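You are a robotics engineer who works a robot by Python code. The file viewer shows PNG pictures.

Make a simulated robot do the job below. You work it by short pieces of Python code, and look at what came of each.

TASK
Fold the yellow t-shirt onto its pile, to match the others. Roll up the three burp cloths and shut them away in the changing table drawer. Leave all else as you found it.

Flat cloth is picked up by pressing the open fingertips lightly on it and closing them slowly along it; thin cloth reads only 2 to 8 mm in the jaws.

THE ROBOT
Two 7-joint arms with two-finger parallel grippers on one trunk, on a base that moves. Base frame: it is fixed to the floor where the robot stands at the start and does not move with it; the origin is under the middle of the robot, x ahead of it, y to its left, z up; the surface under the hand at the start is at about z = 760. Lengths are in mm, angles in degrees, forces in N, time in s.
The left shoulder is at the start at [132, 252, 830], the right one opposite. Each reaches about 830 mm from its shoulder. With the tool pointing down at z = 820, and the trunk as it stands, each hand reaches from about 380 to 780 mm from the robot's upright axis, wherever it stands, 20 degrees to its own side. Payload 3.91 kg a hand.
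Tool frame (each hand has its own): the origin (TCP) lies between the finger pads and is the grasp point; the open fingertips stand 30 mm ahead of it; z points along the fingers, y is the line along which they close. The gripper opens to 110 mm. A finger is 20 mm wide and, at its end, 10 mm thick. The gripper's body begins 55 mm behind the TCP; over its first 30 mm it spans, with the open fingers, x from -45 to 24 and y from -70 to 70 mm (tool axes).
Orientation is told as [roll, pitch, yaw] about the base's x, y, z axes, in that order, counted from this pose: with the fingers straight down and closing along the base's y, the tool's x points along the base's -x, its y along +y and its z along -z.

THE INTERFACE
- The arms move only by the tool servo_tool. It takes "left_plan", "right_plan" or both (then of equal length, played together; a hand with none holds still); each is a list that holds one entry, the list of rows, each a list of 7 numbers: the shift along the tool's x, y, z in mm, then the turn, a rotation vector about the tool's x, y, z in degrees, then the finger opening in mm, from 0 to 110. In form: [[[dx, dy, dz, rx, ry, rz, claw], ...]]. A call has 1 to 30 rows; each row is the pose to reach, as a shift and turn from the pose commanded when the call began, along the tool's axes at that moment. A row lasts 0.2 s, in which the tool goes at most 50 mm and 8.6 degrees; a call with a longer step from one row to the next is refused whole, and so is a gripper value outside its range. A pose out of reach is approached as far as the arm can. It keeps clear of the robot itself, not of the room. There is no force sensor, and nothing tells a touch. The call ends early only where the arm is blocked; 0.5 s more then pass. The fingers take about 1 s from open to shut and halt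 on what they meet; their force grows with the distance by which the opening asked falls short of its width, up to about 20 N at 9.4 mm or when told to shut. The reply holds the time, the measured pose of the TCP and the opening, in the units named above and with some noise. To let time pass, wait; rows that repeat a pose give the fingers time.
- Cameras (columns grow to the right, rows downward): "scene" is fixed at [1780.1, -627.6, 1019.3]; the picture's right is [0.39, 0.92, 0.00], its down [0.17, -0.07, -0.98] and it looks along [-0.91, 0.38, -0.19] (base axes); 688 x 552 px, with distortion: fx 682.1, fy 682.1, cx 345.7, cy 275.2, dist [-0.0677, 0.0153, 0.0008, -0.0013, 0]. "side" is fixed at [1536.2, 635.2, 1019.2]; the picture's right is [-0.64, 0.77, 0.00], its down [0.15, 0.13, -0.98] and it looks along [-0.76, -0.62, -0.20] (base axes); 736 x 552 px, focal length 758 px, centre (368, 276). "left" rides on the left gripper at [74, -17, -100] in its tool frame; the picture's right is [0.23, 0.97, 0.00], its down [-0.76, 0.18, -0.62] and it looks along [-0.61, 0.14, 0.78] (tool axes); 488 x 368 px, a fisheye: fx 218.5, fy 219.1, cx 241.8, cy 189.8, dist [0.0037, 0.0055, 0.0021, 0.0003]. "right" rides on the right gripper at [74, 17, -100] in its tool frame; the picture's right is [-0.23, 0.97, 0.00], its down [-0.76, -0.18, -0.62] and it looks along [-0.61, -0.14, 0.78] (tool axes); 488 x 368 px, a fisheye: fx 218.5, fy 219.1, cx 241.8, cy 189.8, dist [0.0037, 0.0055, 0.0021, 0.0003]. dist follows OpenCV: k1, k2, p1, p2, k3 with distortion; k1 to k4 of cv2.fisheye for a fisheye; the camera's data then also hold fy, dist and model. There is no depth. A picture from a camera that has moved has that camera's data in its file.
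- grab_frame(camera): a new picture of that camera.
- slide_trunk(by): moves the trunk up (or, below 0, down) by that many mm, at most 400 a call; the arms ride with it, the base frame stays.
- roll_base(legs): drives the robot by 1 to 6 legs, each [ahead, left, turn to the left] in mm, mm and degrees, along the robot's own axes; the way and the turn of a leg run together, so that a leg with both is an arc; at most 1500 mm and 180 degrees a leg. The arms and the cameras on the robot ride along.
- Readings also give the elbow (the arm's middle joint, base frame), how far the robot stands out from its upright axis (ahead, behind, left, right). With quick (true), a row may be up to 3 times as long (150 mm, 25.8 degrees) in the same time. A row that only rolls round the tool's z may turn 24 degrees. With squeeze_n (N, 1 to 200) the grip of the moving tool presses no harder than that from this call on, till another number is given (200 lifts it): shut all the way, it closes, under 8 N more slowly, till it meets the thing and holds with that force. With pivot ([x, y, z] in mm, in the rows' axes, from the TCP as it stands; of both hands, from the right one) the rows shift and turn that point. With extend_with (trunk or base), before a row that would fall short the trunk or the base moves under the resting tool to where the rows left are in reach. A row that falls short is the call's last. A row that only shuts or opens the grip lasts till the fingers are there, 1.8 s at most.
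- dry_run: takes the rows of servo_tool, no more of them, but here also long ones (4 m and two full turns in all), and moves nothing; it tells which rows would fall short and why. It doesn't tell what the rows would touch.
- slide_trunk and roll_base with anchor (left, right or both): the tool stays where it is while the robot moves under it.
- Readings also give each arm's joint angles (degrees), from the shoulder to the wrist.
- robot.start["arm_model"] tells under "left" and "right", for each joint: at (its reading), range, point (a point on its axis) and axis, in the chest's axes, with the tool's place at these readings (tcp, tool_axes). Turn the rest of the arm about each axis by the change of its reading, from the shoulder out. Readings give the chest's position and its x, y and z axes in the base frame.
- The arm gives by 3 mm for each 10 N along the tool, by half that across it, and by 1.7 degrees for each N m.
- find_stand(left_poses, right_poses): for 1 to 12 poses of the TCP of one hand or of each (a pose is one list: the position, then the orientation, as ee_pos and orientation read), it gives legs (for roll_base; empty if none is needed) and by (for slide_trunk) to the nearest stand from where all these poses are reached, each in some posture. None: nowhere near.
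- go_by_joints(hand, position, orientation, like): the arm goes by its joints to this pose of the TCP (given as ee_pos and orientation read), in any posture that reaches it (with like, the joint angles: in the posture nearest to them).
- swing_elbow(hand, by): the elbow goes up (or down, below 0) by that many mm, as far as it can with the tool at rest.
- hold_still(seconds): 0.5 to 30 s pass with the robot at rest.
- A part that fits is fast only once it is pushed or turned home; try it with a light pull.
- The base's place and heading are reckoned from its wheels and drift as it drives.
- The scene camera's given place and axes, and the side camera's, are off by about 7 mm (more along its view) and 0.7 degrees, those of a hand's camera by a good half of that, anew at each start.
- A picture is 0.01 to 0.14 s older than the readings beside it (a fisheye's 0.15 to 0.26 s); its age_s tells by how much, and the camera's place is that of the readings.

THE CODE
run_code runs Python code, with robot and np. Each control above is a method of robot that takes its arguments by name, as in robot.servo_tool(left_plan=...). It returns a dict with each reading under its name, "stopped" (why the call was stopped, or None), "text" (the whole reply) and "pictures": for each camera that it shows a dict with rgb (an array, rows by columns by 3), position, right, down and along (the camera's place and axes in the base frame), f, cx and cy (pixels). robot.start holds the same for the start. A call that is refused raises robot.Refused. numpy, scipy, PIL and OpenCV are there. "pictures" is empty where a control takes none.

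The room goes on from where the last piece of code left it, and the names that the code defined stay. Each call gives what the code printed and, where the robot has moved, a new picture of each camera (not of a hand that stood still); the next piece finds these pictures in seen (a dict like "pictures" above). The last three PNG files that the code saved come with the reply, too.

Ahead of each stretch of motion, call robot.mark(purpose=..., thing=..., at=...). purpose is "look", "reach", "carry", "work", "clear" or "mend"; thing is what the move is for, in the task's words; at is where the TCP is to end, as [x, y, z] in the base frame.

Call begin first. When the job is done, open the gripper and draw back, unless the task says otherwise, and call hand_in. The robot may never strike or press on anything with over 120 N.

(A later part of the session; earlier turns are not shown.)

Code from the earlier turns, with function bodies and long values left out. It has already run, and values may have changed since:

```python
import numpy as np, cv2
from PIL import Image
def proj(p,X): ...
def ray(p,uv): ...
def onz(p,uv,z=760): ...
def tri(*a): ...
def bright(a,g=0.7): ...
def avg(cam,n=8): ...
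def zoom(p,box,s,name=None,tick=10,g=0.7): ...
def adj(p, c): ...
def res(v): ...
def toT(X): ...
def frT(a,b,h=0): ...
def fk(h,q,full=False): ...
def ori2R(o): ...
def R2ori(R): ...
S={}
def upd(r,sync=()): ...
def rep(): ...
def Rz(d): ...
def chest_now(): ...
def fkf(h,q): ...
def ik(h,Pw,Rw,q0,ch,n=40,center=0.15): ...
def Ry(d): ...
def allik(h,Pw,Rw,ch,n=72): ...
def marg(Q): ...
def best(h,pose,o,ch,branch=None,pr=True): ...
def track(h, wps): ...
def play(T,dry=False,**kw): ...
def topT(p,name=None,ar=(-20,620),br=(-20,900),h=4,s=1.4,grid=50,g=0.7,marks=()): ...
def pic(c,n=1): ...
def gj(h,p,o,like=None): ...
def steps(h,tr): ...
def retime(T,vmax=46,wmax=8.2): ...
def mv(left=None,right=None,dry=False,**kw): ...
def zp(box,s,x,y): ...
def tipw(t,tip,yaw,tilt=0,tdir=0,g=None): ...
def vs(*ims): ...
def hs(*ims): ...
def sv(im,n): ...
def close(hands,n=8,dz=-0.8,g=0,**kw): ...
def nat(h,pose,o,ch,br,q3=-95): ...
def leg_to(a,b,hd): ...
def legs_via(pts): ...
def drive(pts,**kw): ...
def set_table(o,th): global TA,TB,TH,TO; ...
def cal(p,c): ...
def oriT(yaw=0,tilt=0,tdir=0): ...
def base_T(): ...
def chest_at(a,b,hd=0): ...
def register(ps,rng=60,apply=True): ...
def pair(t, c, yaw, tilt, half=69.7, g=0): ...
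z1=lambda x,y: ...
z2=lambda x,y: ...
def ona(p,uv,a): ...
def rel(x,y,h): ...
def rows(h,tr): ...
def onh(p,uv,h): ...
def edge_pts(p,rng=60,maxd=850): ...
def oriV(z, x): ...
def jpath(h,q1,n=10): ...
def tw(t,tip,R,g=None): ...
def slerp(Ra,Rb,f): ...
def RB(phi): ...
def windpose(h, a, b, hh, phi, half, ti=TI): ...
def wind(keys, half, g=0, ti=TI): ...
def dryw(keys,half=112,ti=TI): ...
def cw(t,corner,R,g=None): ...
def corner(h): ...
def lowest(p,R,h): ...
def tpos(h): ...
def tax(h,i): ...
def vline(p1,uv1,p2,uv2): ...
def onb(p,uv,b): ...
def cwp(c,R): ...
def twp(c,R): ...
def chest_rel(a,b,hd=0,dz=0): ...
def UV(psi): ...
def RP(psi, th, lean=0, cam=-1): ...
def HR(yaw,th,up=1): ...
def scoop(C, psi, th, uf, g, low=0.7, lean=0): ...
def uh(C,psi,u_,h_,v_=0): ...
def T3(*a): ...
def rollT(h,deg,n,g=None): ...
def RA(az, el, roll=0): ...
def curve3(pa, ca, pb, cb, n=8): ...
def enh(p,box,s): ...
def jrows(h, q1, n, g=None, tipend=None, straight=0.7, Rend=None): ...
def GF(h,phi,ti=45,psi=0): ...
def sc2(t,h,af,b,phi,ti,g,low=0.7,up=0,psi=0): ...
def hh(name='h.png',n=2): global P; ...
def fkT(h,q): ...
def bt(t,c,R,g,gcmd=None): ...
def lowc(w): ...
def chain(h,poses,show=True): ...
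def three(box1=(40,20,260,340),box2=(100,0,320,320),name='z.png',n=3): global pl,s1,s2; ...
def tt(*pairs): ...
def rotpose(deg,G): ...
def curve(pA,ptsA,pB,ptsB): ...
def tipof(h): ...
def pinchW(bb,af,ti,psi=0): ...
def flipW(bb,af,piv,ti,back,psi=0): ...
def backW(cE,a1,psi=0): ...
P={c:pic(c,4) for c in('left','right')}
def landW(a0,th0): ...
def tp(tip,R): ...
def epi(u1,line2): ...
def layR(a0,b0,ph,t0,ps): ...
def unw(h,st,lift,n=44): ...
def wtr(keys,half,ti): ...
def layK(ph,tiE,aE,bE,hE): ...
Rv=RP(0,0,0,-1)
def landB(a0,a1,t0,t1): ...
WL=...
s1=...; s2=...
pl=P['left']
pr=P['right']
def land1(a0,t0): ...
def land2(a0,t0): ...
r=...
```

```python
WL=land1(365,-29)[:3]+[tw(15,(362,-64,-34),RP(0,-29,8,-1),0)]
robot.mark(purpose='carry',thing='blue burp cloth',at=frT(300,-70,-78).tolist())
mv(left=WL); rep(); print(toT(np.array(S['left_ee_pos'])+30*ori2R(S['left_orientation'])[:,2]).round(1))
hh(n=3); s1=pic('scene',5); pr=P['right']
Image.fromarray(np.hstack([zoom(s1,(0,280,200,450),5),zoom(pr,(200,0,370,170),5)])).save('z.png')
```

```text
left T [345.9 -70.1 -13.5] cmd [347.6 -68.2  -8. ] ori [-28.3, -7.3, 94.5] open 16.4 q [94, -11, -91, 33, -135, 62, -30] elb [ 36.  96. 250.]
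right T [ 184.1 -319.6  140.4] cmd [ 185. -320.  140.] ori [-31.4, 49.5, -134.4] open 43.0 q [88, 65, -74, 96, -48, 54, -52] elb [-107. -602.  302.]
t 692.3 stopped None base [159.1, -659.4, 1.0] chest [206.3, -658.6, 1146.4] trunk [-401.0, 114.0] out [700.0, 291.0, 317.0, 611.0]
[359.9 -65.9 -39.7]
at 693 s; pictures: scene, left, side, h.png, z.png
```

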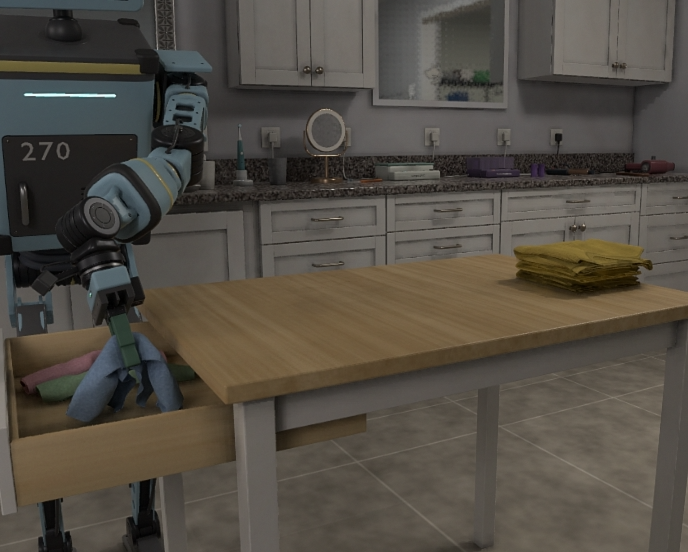

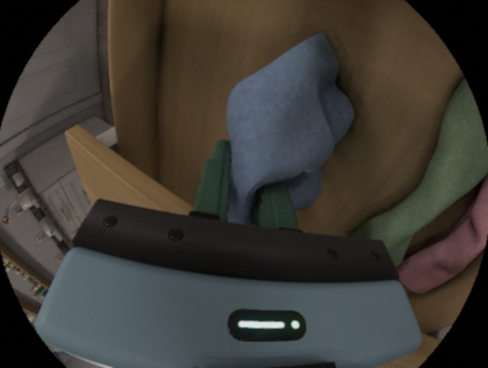

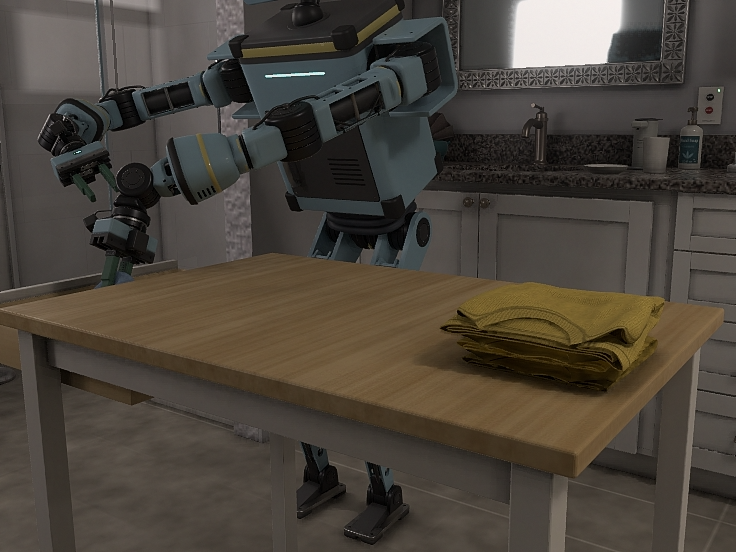

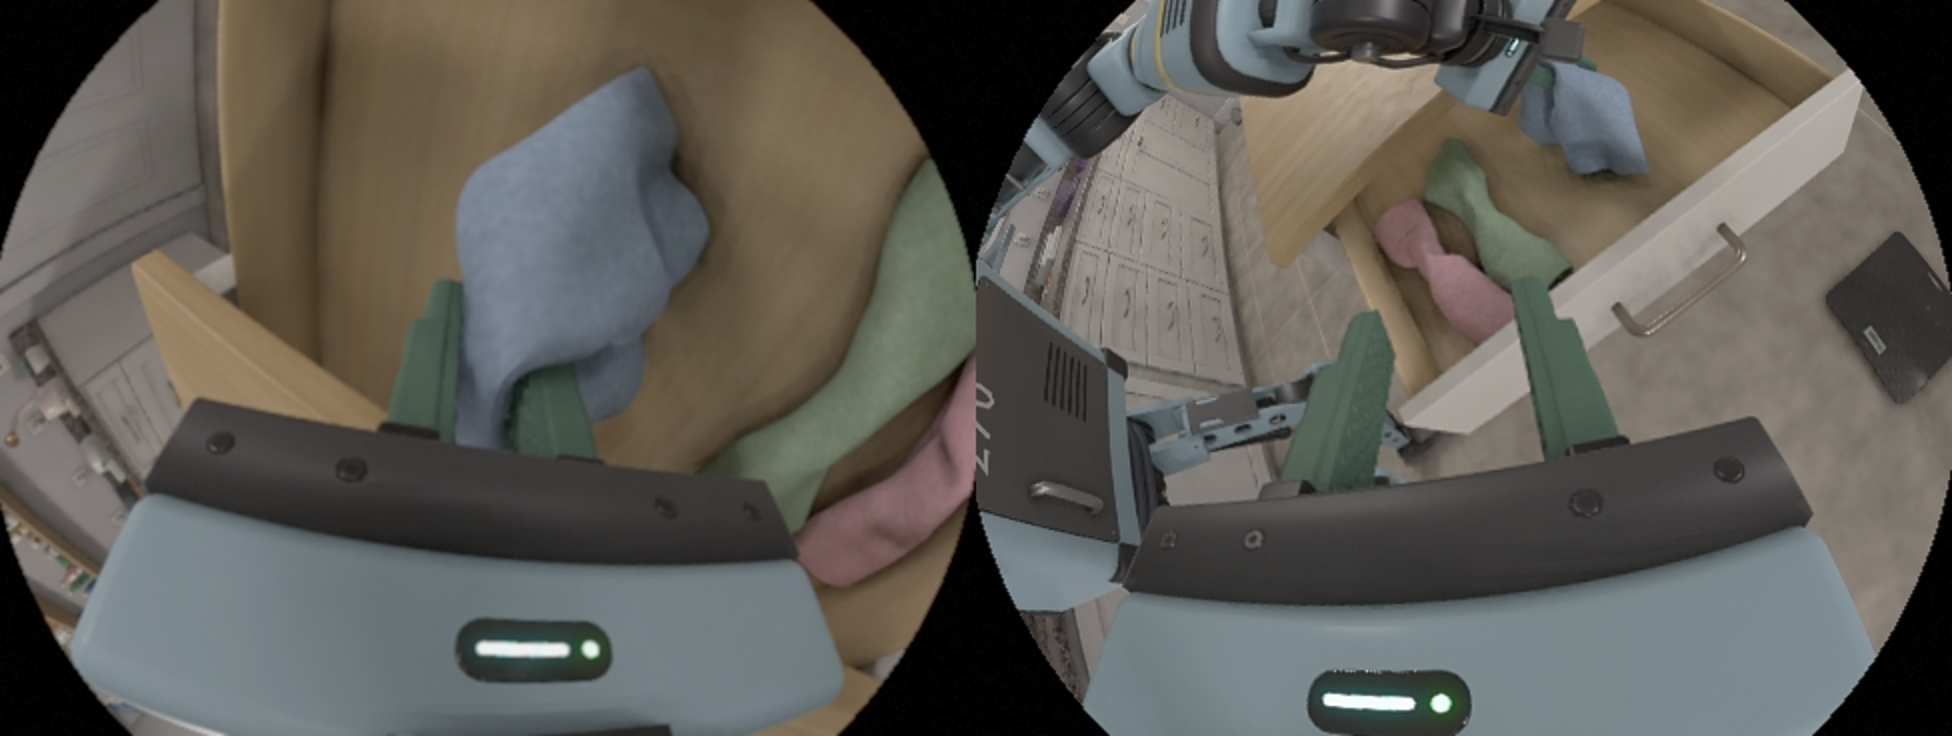

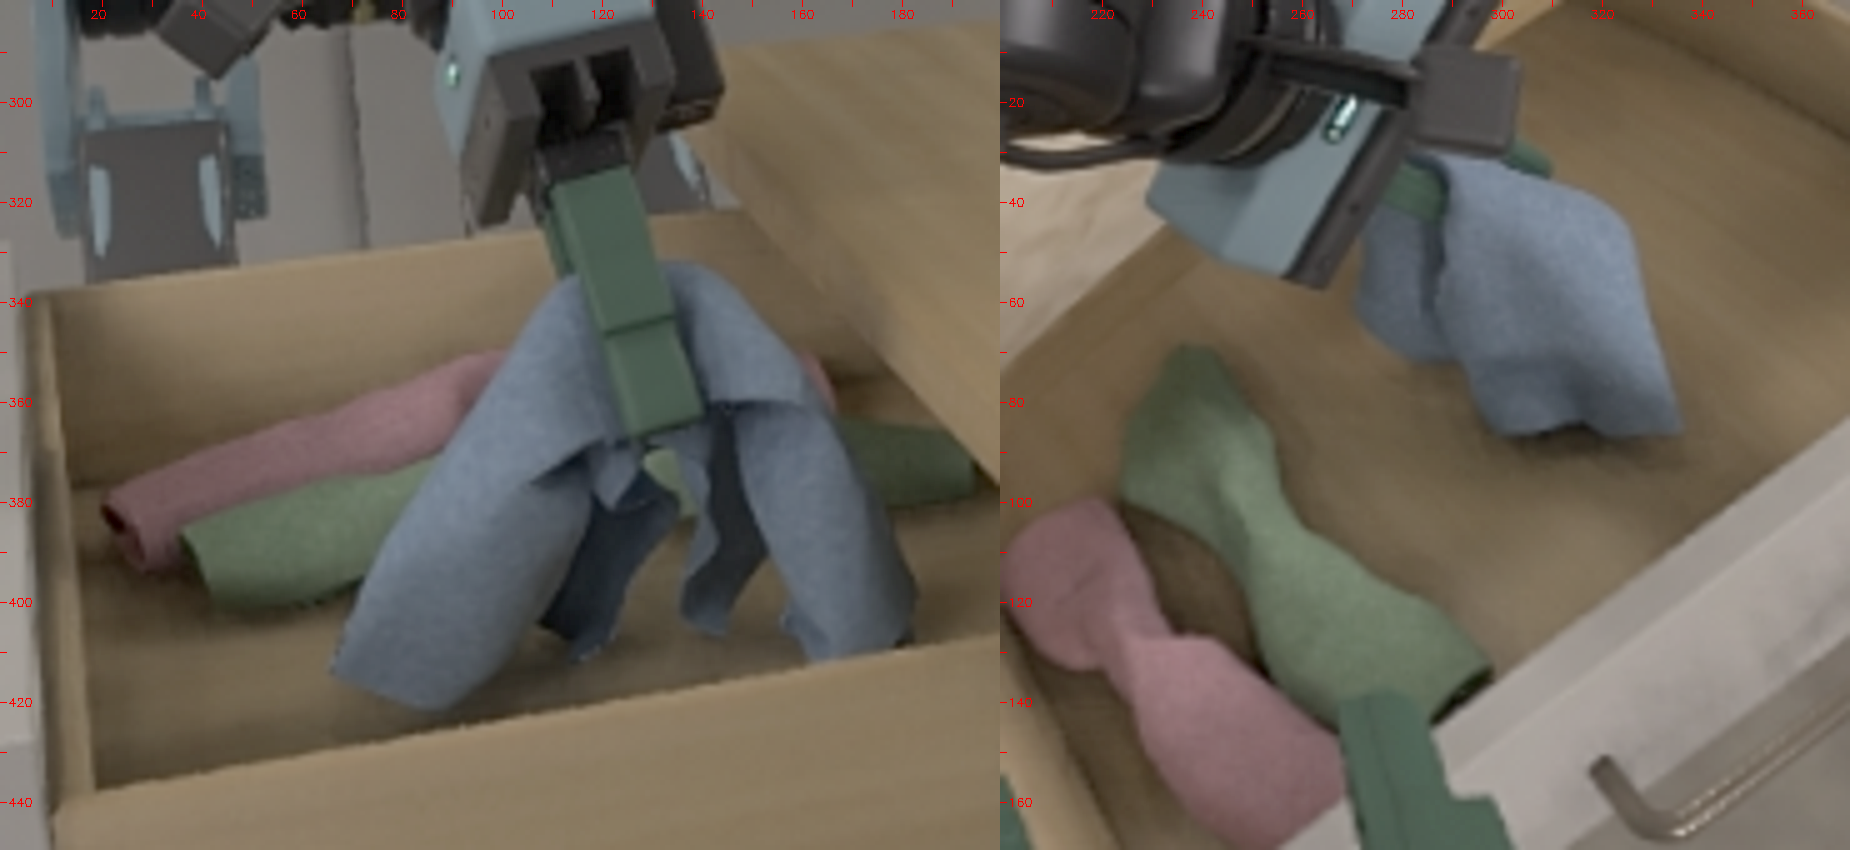

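```python
pl=P['left']
print('right tip',tt((s1,(66,414)),(pl,(324,33))),tt((s1,(66,414)),(pr,(336,86))))
print('right flap corner',tt((s1,(114,412)),(pl,(355,116))),onh(s1,(114,412),-114).round())
print('left flap corner',onh(s1,(144,407),-114).round(),onh(pr,(285,71),-114).round(),onh(pl,(303,208),-114).round())
for u in((86,421),(162,411),(182,407),(182,397),(157,405)): print(u,[ona(s1,u,a_).round() for a_ in(330,360)])
zoom(s1,(55,320,200,435),11,'z.png')
```

```text
right tip (array([ 345.5, -156.7,  -95.7]), [2.1, 2.1]) (array([ 347.2, -154.8,  -95.1]), [0.1, 0.1])
right flap corner (array([ 297. ,  -93.3, -125.3]), [8.8, 8.8]) [ 321.  -88. -114.]
left flap corner [ 322.  -45. -114.] [ 303.  -32. -114.] [ 295.   17. -114.]
(86, 421) [array([ 330., -128., -117.]), array([ 360., -131., -105.])]
(162, 411) [array([ 330.,  -20., -122.]), array([ 360.,  -26., -110.])]
(182, 407) [array([ 330.,   10., -121.]), array([ 360.,    3., -110.])]
(182, 397) [array([ 330.,   11., -106.]), array([360.,   4., -94.])]
(157, 405) [array([ 330.,  -27., -111.]), array([ 360.,  -33., -100.])]
at 693 s; pictures: z.png
```

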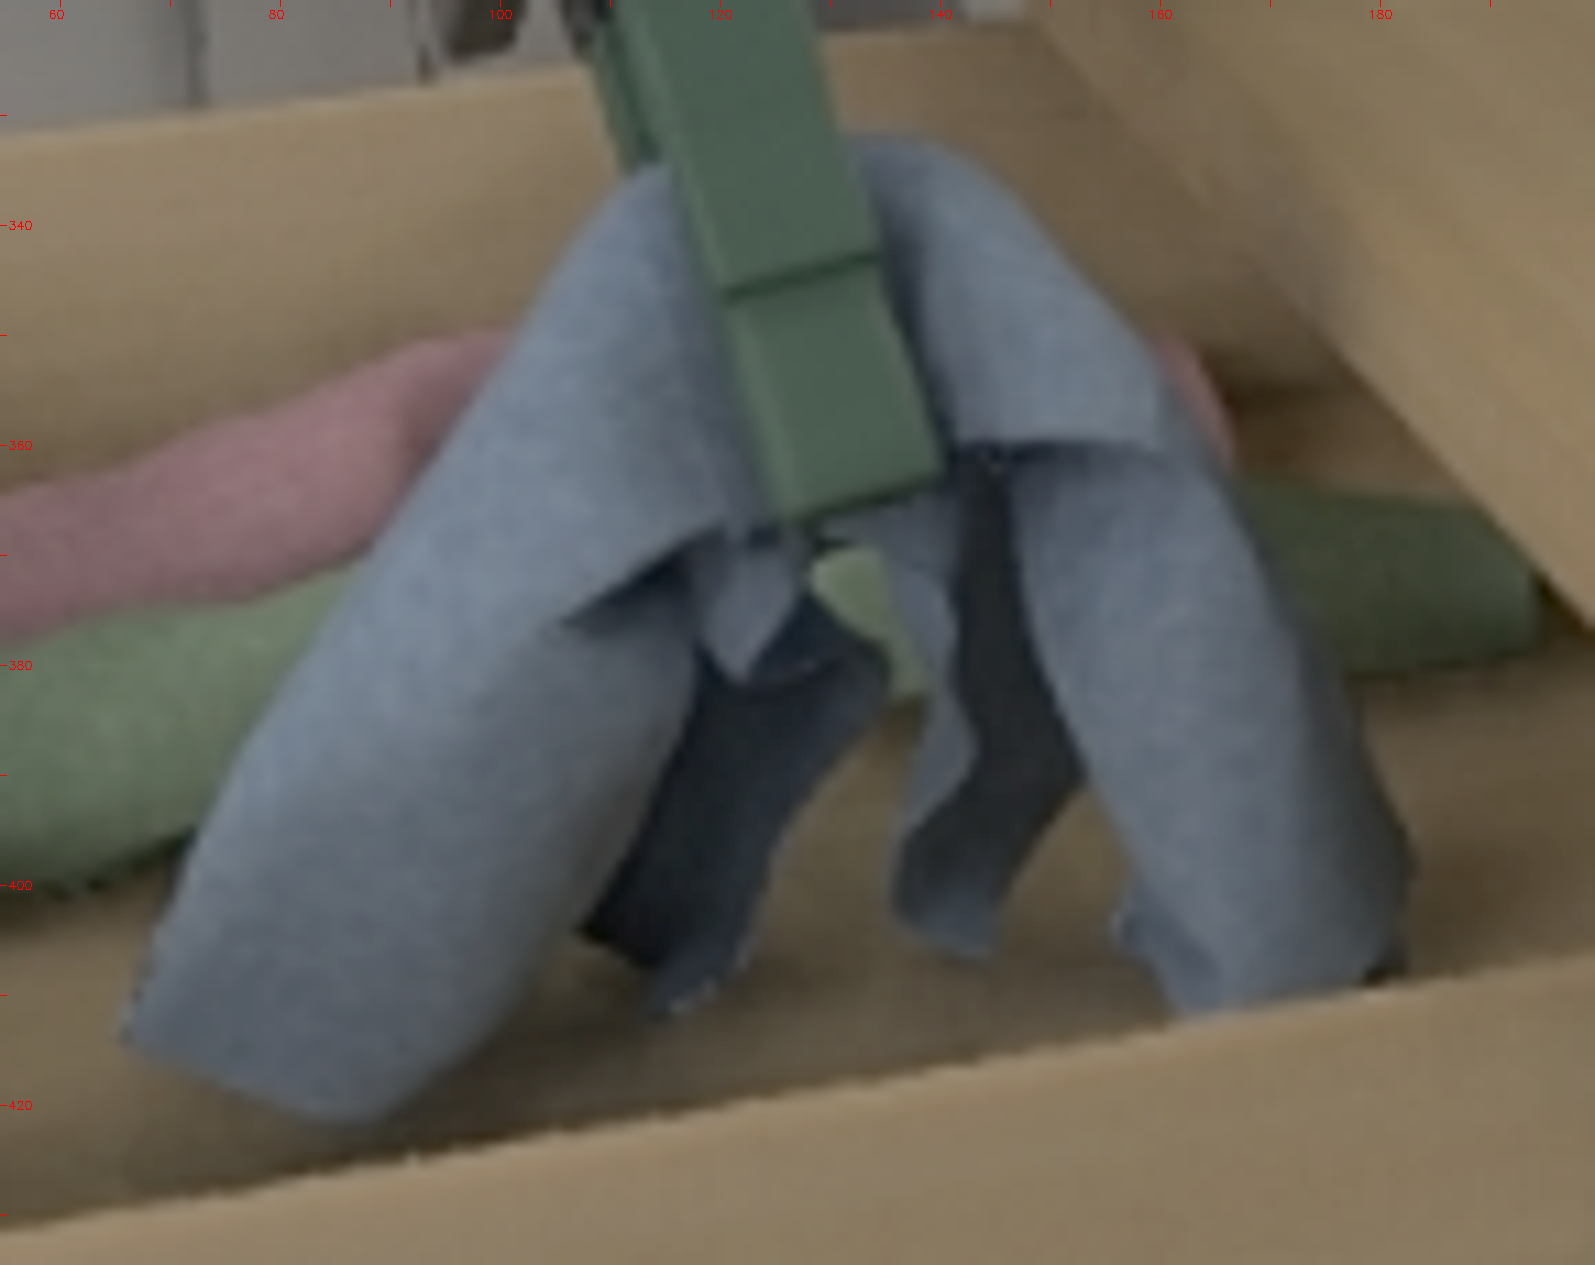

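```python
WL=[tw(4,(354,-77,-42),RP(0,-29,2,-1),0),tw(9,(340,-94,-57),RP(0,-28,-6,-1),0)]
W2=[tw(14,(333,-88,-79),RP(0,-27,-3,-1),0),tw(19,(330,-72,-101),RP(0,-26,1,-1),0)]
r=mv(left=WL+W2,dry=True)
if 'every row' in r['text']:
    mv(left=WL); rep(); print(toT(np.array(S['left_ee_pos'])+30*ori2R(S['left_orientation'])[:,2]).round(1))
    hh(n=3); s1=pic('scene',5); pr=P['right']
    Image.fromarray(np.hstack([zoom(s1,(0,280,200,450),5),zoom(pr,(200,0,370,170),5)])).save('z.png')
```

```text
left rows 19 max step 6.3 mm 1.8 deg
every row is in reach
left T [324.3 -94.1 -35.8] cmd [326.  -90.9 -30.7] ori [-27.2, 4.7, 88.2] open 16.4 q [90, -3, -88, 46, -133, 54, -30] elb [ 36. 139. 228.]
right T [ 184.1 -319.6  140.4] cmd [ 185. -320.  140.] ori [-31.5, 49.5, -134.3] open 43.0 q [88, 65, -74, 96, -48, 54, -52] elb [-107. -602.  302.]
t 694.9 stopped None base [159.1, -659.5, 1.0] chest [206.3, -658.6, 1146.4] trunk [-401.0, 114.0] out [679.0, 291.0, 310.0, 611.0]
[337.9 -96.9 -62.4]
at 695 s; pictures: scene, left, side, h.png, z.png
```

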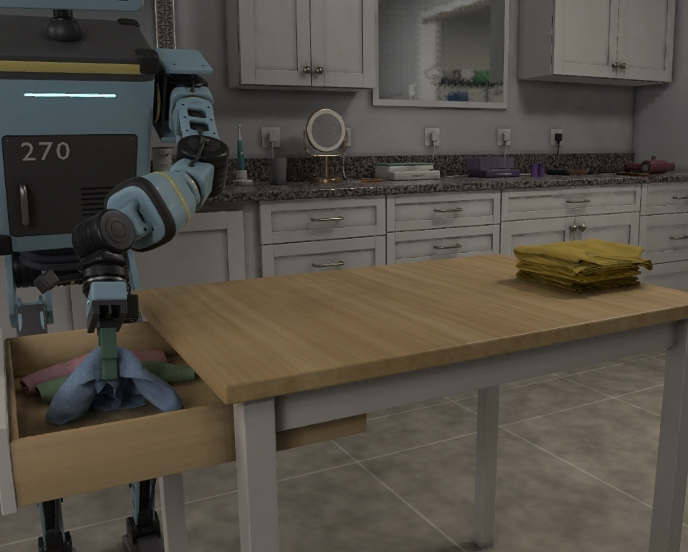

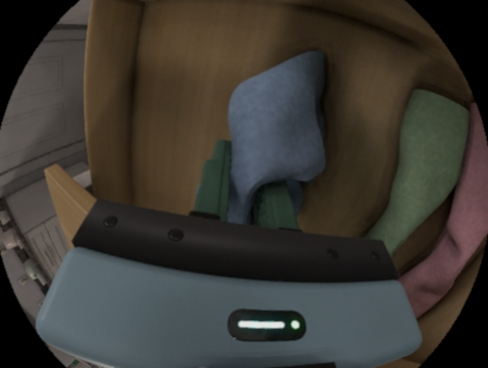

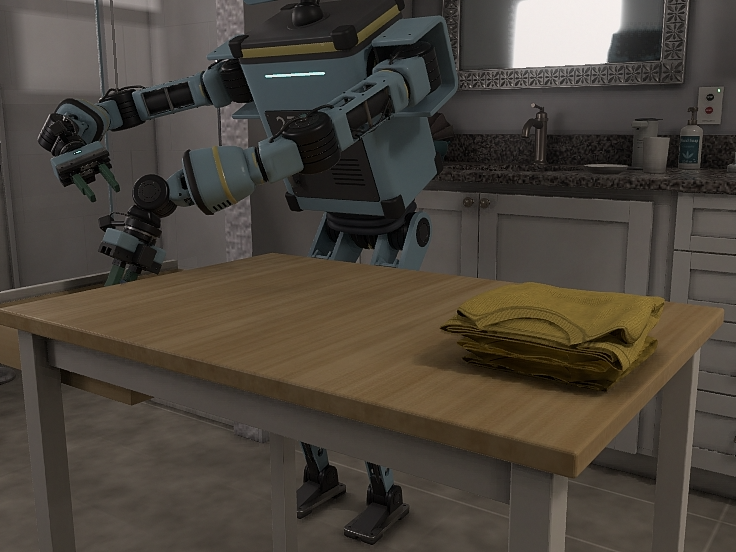

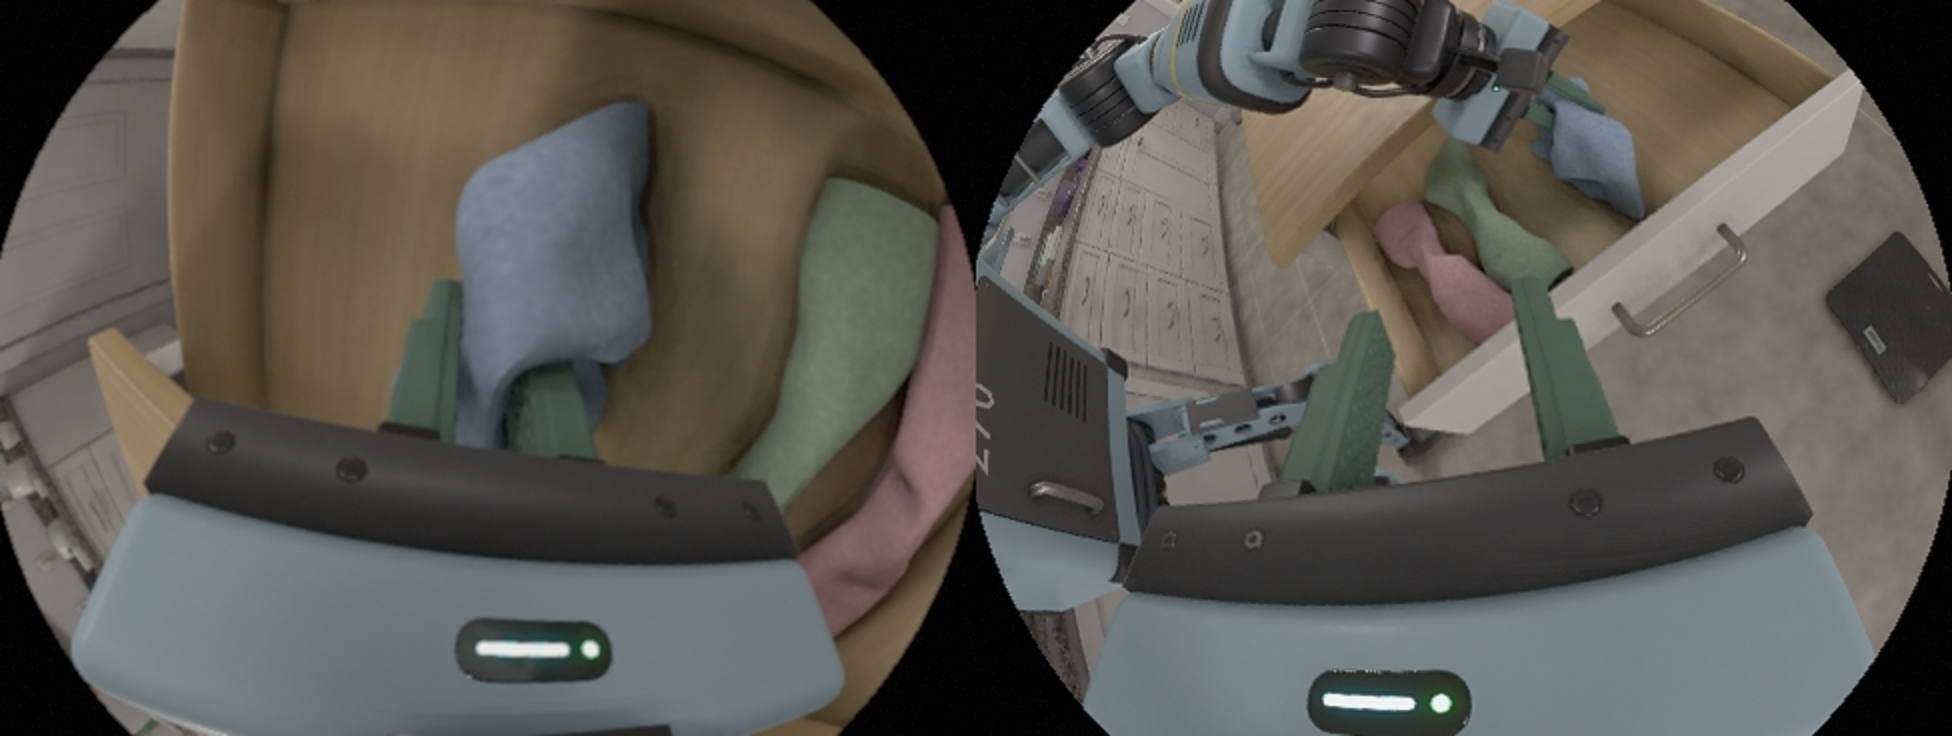

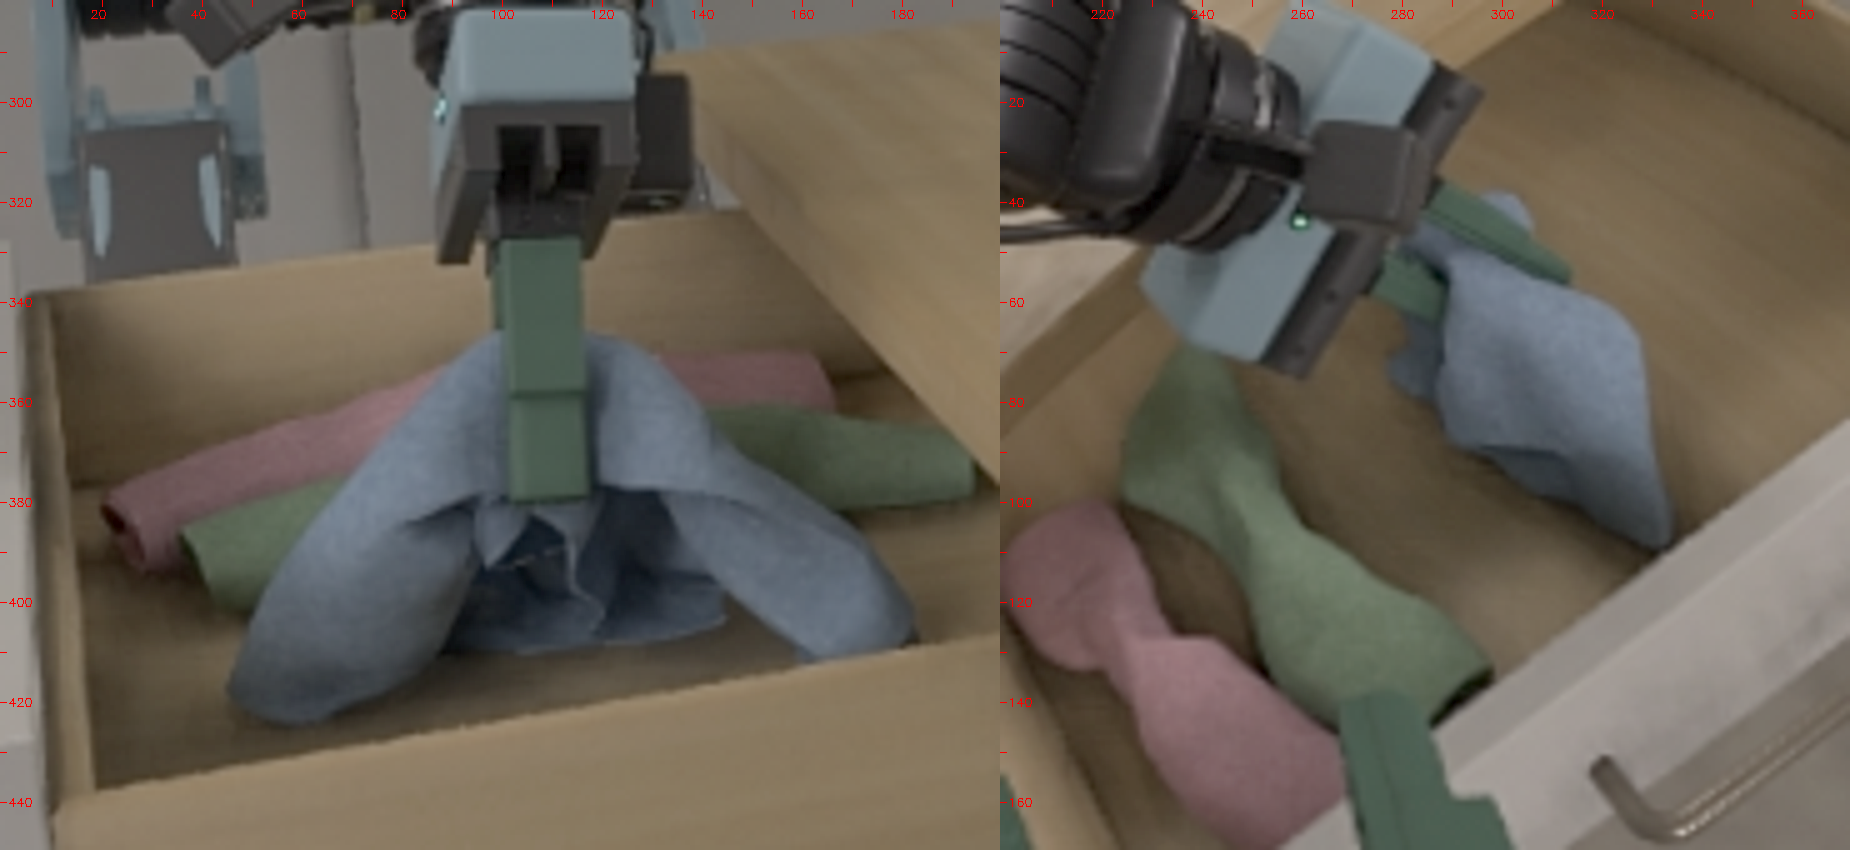

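```python
WL=[tw(5,(335,-84,-79),RP(0,-27,-3,-1),0),tw(11,(331,-70,-101),RP(0,-25,1,-1),0)]
r=mv(left=WL,dry=True)
if 'every row' in r['text']:
    mv(left=WL); rep(); print(toT(np.array(S['left_ee_pos'])+30*ori2R(S['left_orientation'])[:,2]).round(1))
    hh(n=3); s1=pic('scene',5); pr=P['right']
    Image.fromarray(np.hstack([zoom(s1,(20,280,240,450),5),zoom(pr,(200,0,370,170),5)])).save('z.png')
```

```text
left rows 11 max step 5.5 mm 0.9 deg
every row is in reach
left T [317.1 -70.8 -77.8] cmd [318.3 -70.5 -73.8] ori [-24.3, -1.2, 91.1] open 16.4 q [87, -8, -90, 34, -133, 54, -33] elb [ 23. 111. 218.]
right T [ 184.1 -319.6  140.4] cmd [ 185. -320.  140.] ori [-31.5, 49.5, -134.3] open 43.0 q [88, 65, -74, 96, -48, 54, -52] elb [-107. -602.  302.]
t 697.4 stopped None base [159.2, -659.5, 1.0] chest [206.3, -658.6, 1146.4] trunk [-401.0, 114.0] out [669.0, 291.0, 314.0, 611.0]
[ 329.5  -70.2 -105.1]
at 697 s; pictures: scene, left, side, h.png, z.png
```

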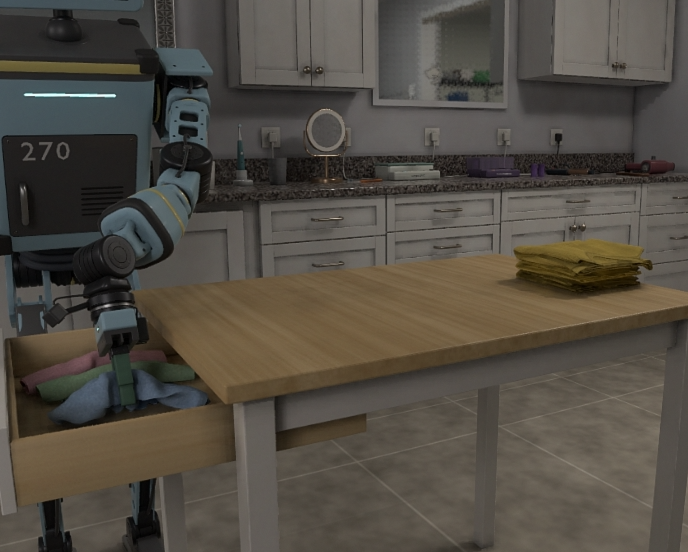

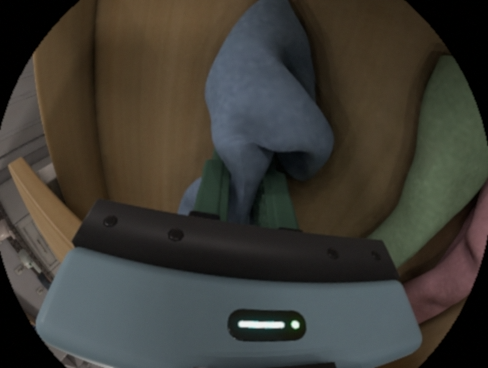

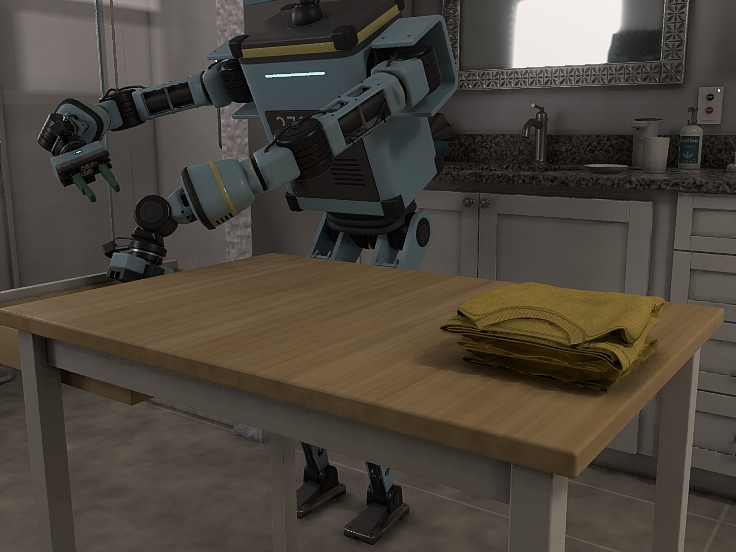

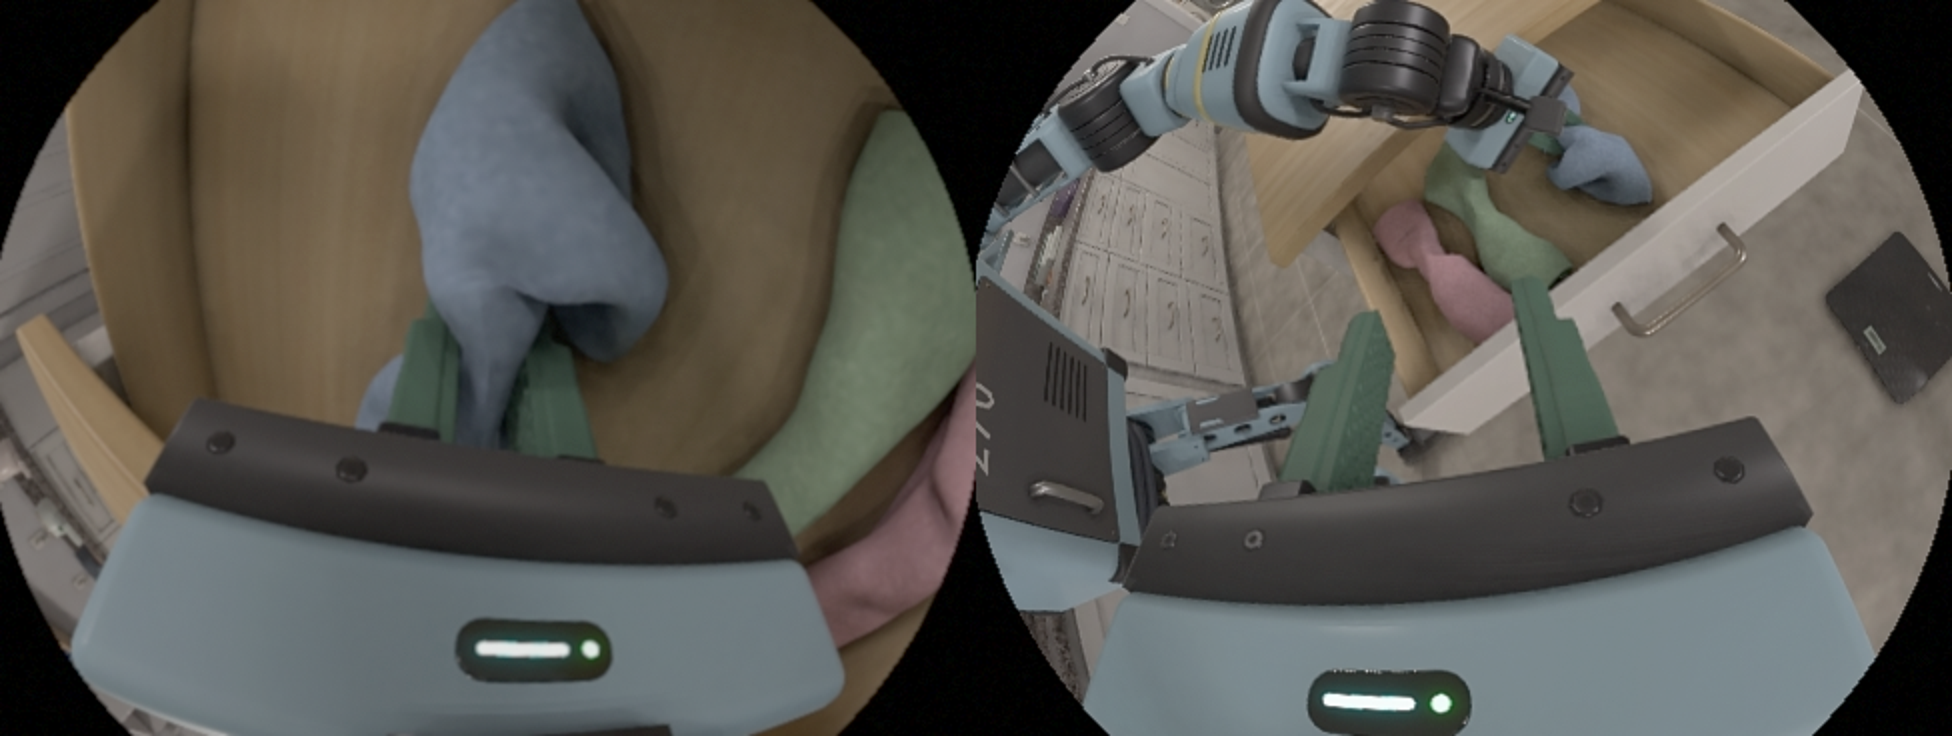

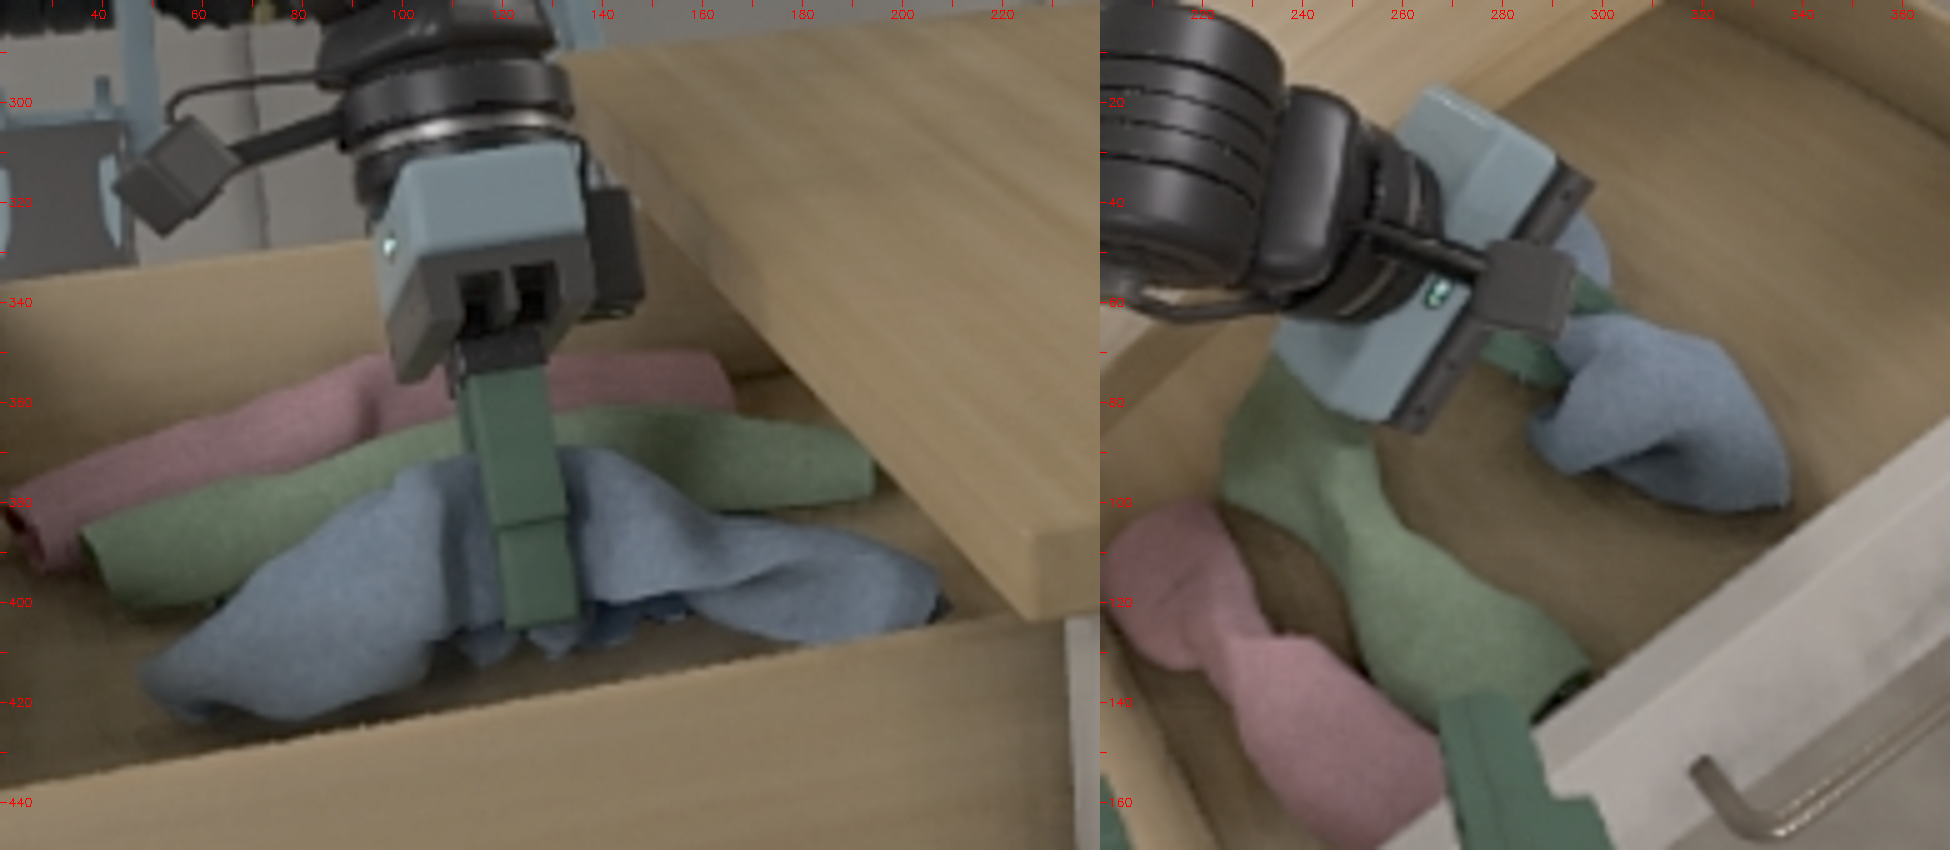

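```python
pl=pic('left',5); pr=pic('right',5)
Image.fromarray(np.hstack([topT(pl,ar=(140,440),br=(-230,100),s=2.8,h=-100,grid=25),topT(pr,ar=(140,440),br=(-230,100),s=2.8,h=-100,grid=25)])).save('t.png')
for u in((48,416),(60,423),(209,400),(185,409),(165,405),(207,392)): print(u,onh(s1,u,-110).round())
zoom(s1,(35,350,225,440),9,'z.png')
```

```text
(48, 416) [ 302. -176. -110.]
(60, 423) [ 338. -163. -110.]
(209, 400) [ 351.   46. -110.]
(185, 409) [ 369.    5. -110.]
(165, 405) [ 339.  -17. -110.]
(207, 392) [ 315.   53. -110.]
at 697 s; pictures: t.png, z.png
```

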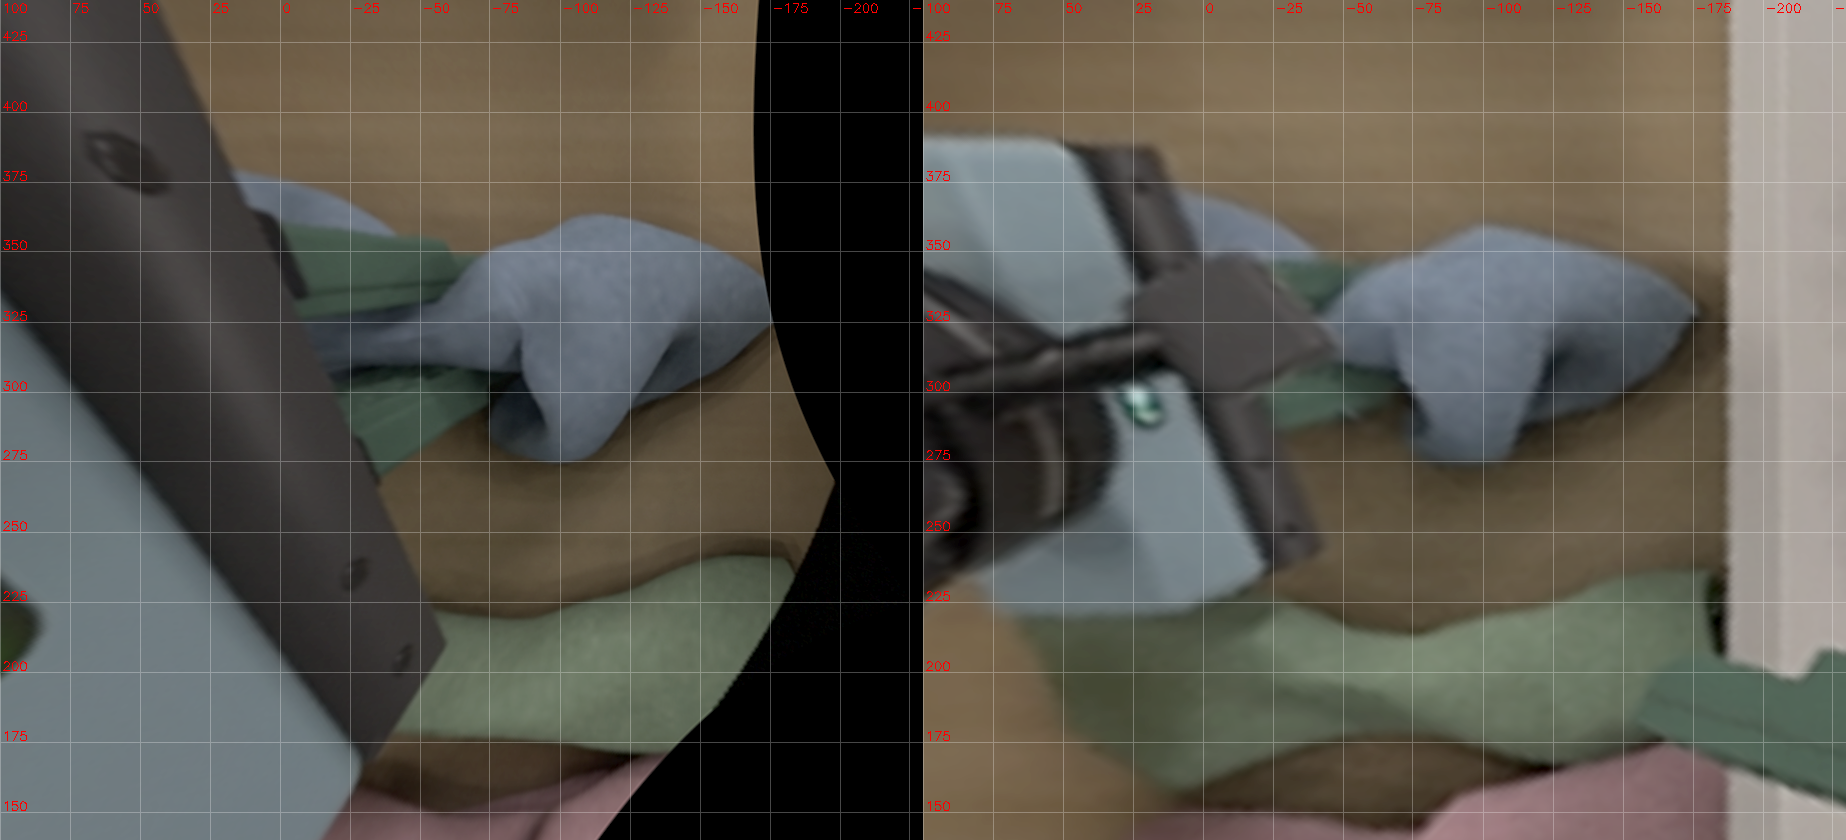

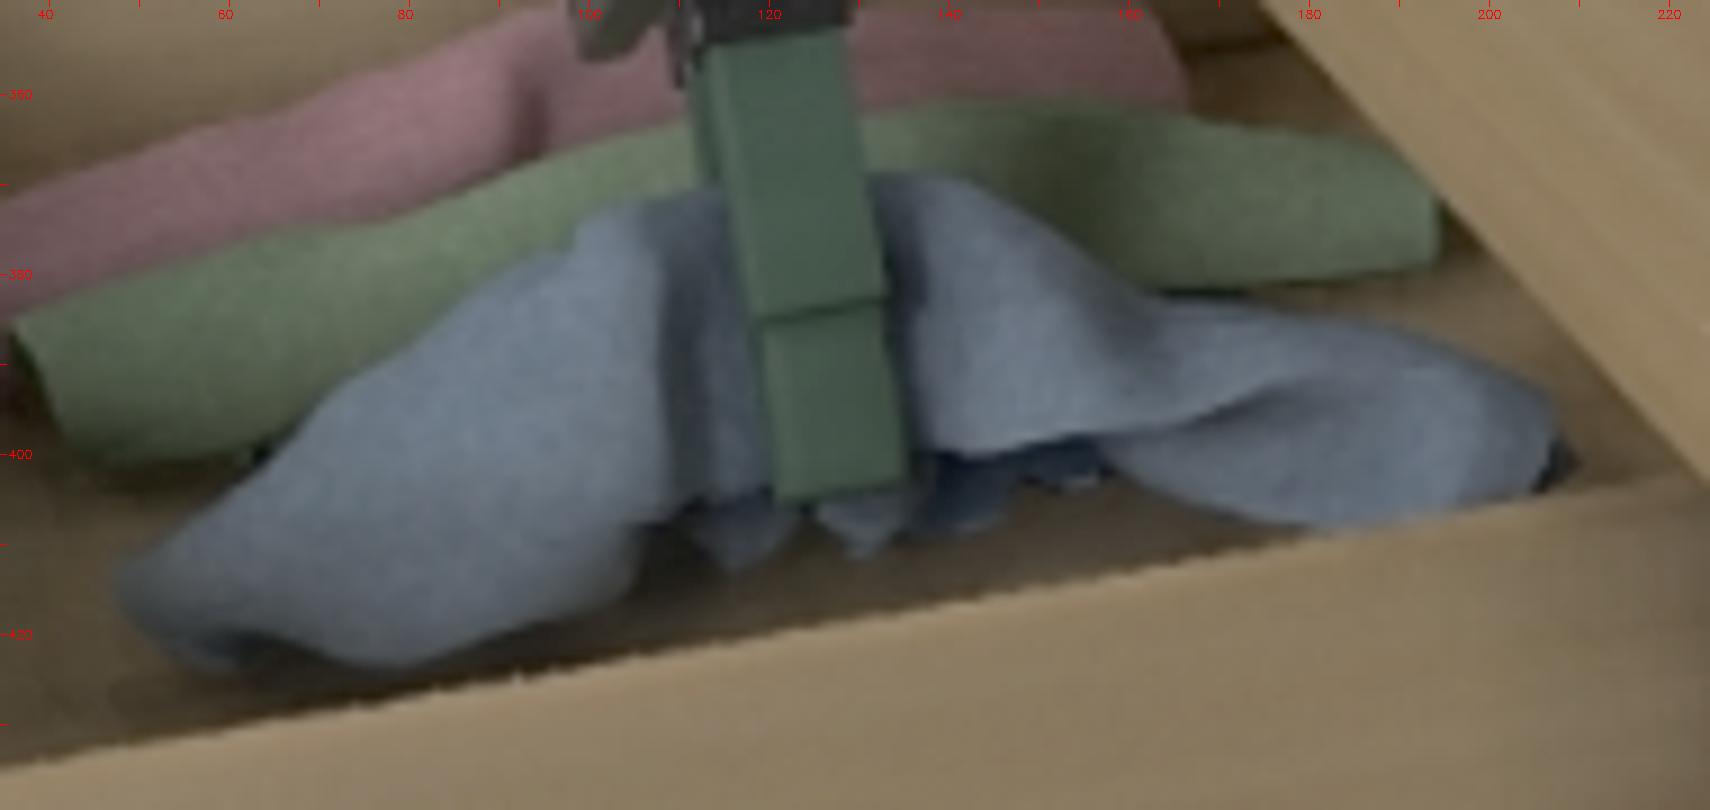

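```python
WL=[tw(3,(331,-66,-94),RP(0,-24,3,-1),46),tw(5,(329,-64,-84),RP(0,-23,4,-1),62),tw(9,(314,-66,-36),RP(0,-21,5,-1),66),tw(16,(290,-60,70),RP(0,-14,12,-1),60)]
r=mv(left=WL,dry=True)
if 'every row' in r['text']:
    robot.mark(purpose='clear',thing='blue burp cloth',at=frT(*WL[-1][1]).tolist())
    mv(left=WL,squeeze_n=200); rep()
    hh(n=4); s1=pic('scene',6); pr=P['right']; pl=P['left']
    zoom(s1,(10,335,225,440),9,'z.png')
    Image.fromarray(np.hstack([topT(pl,ar=(70,420),br=(-230,100),s=2.8,h=-100,grid=25),topT(pr,ar=(70,420),br=(-230,100),s=2.8,h=-100,grid=25)])).save('t.png')
```

```text
left rows 16 max step 19.1 mm 1.8 deg
every row is in reach
left T [282.6 -68.4  94.7] cmd [282.9 -66.2  98.5] ori [-13.5, -12.0, 93.6] open 59.8 q [103, -3, -86, 58, -121, 91, -28] elb [ 65. 142. 303.]
right T [ 184.1 -319.4  140.4] cmd [ 185. -320.  140.] ori [-31.5, 49.5, -134.3] open 43.0 q [88, 65, -74, 96, -48, 54, -52] elb [-107. -602.  302.]
t 701.2 stopped None base [159.2, -659.4, 1.0] chest [206.3, -658.4, 1146.4] trunk [-401.0, 114.0] out [652.0, 291.0, 310.0, 611.0]
at 701 s; pictures: scene, left, side, h.png, z.png, t.png
```

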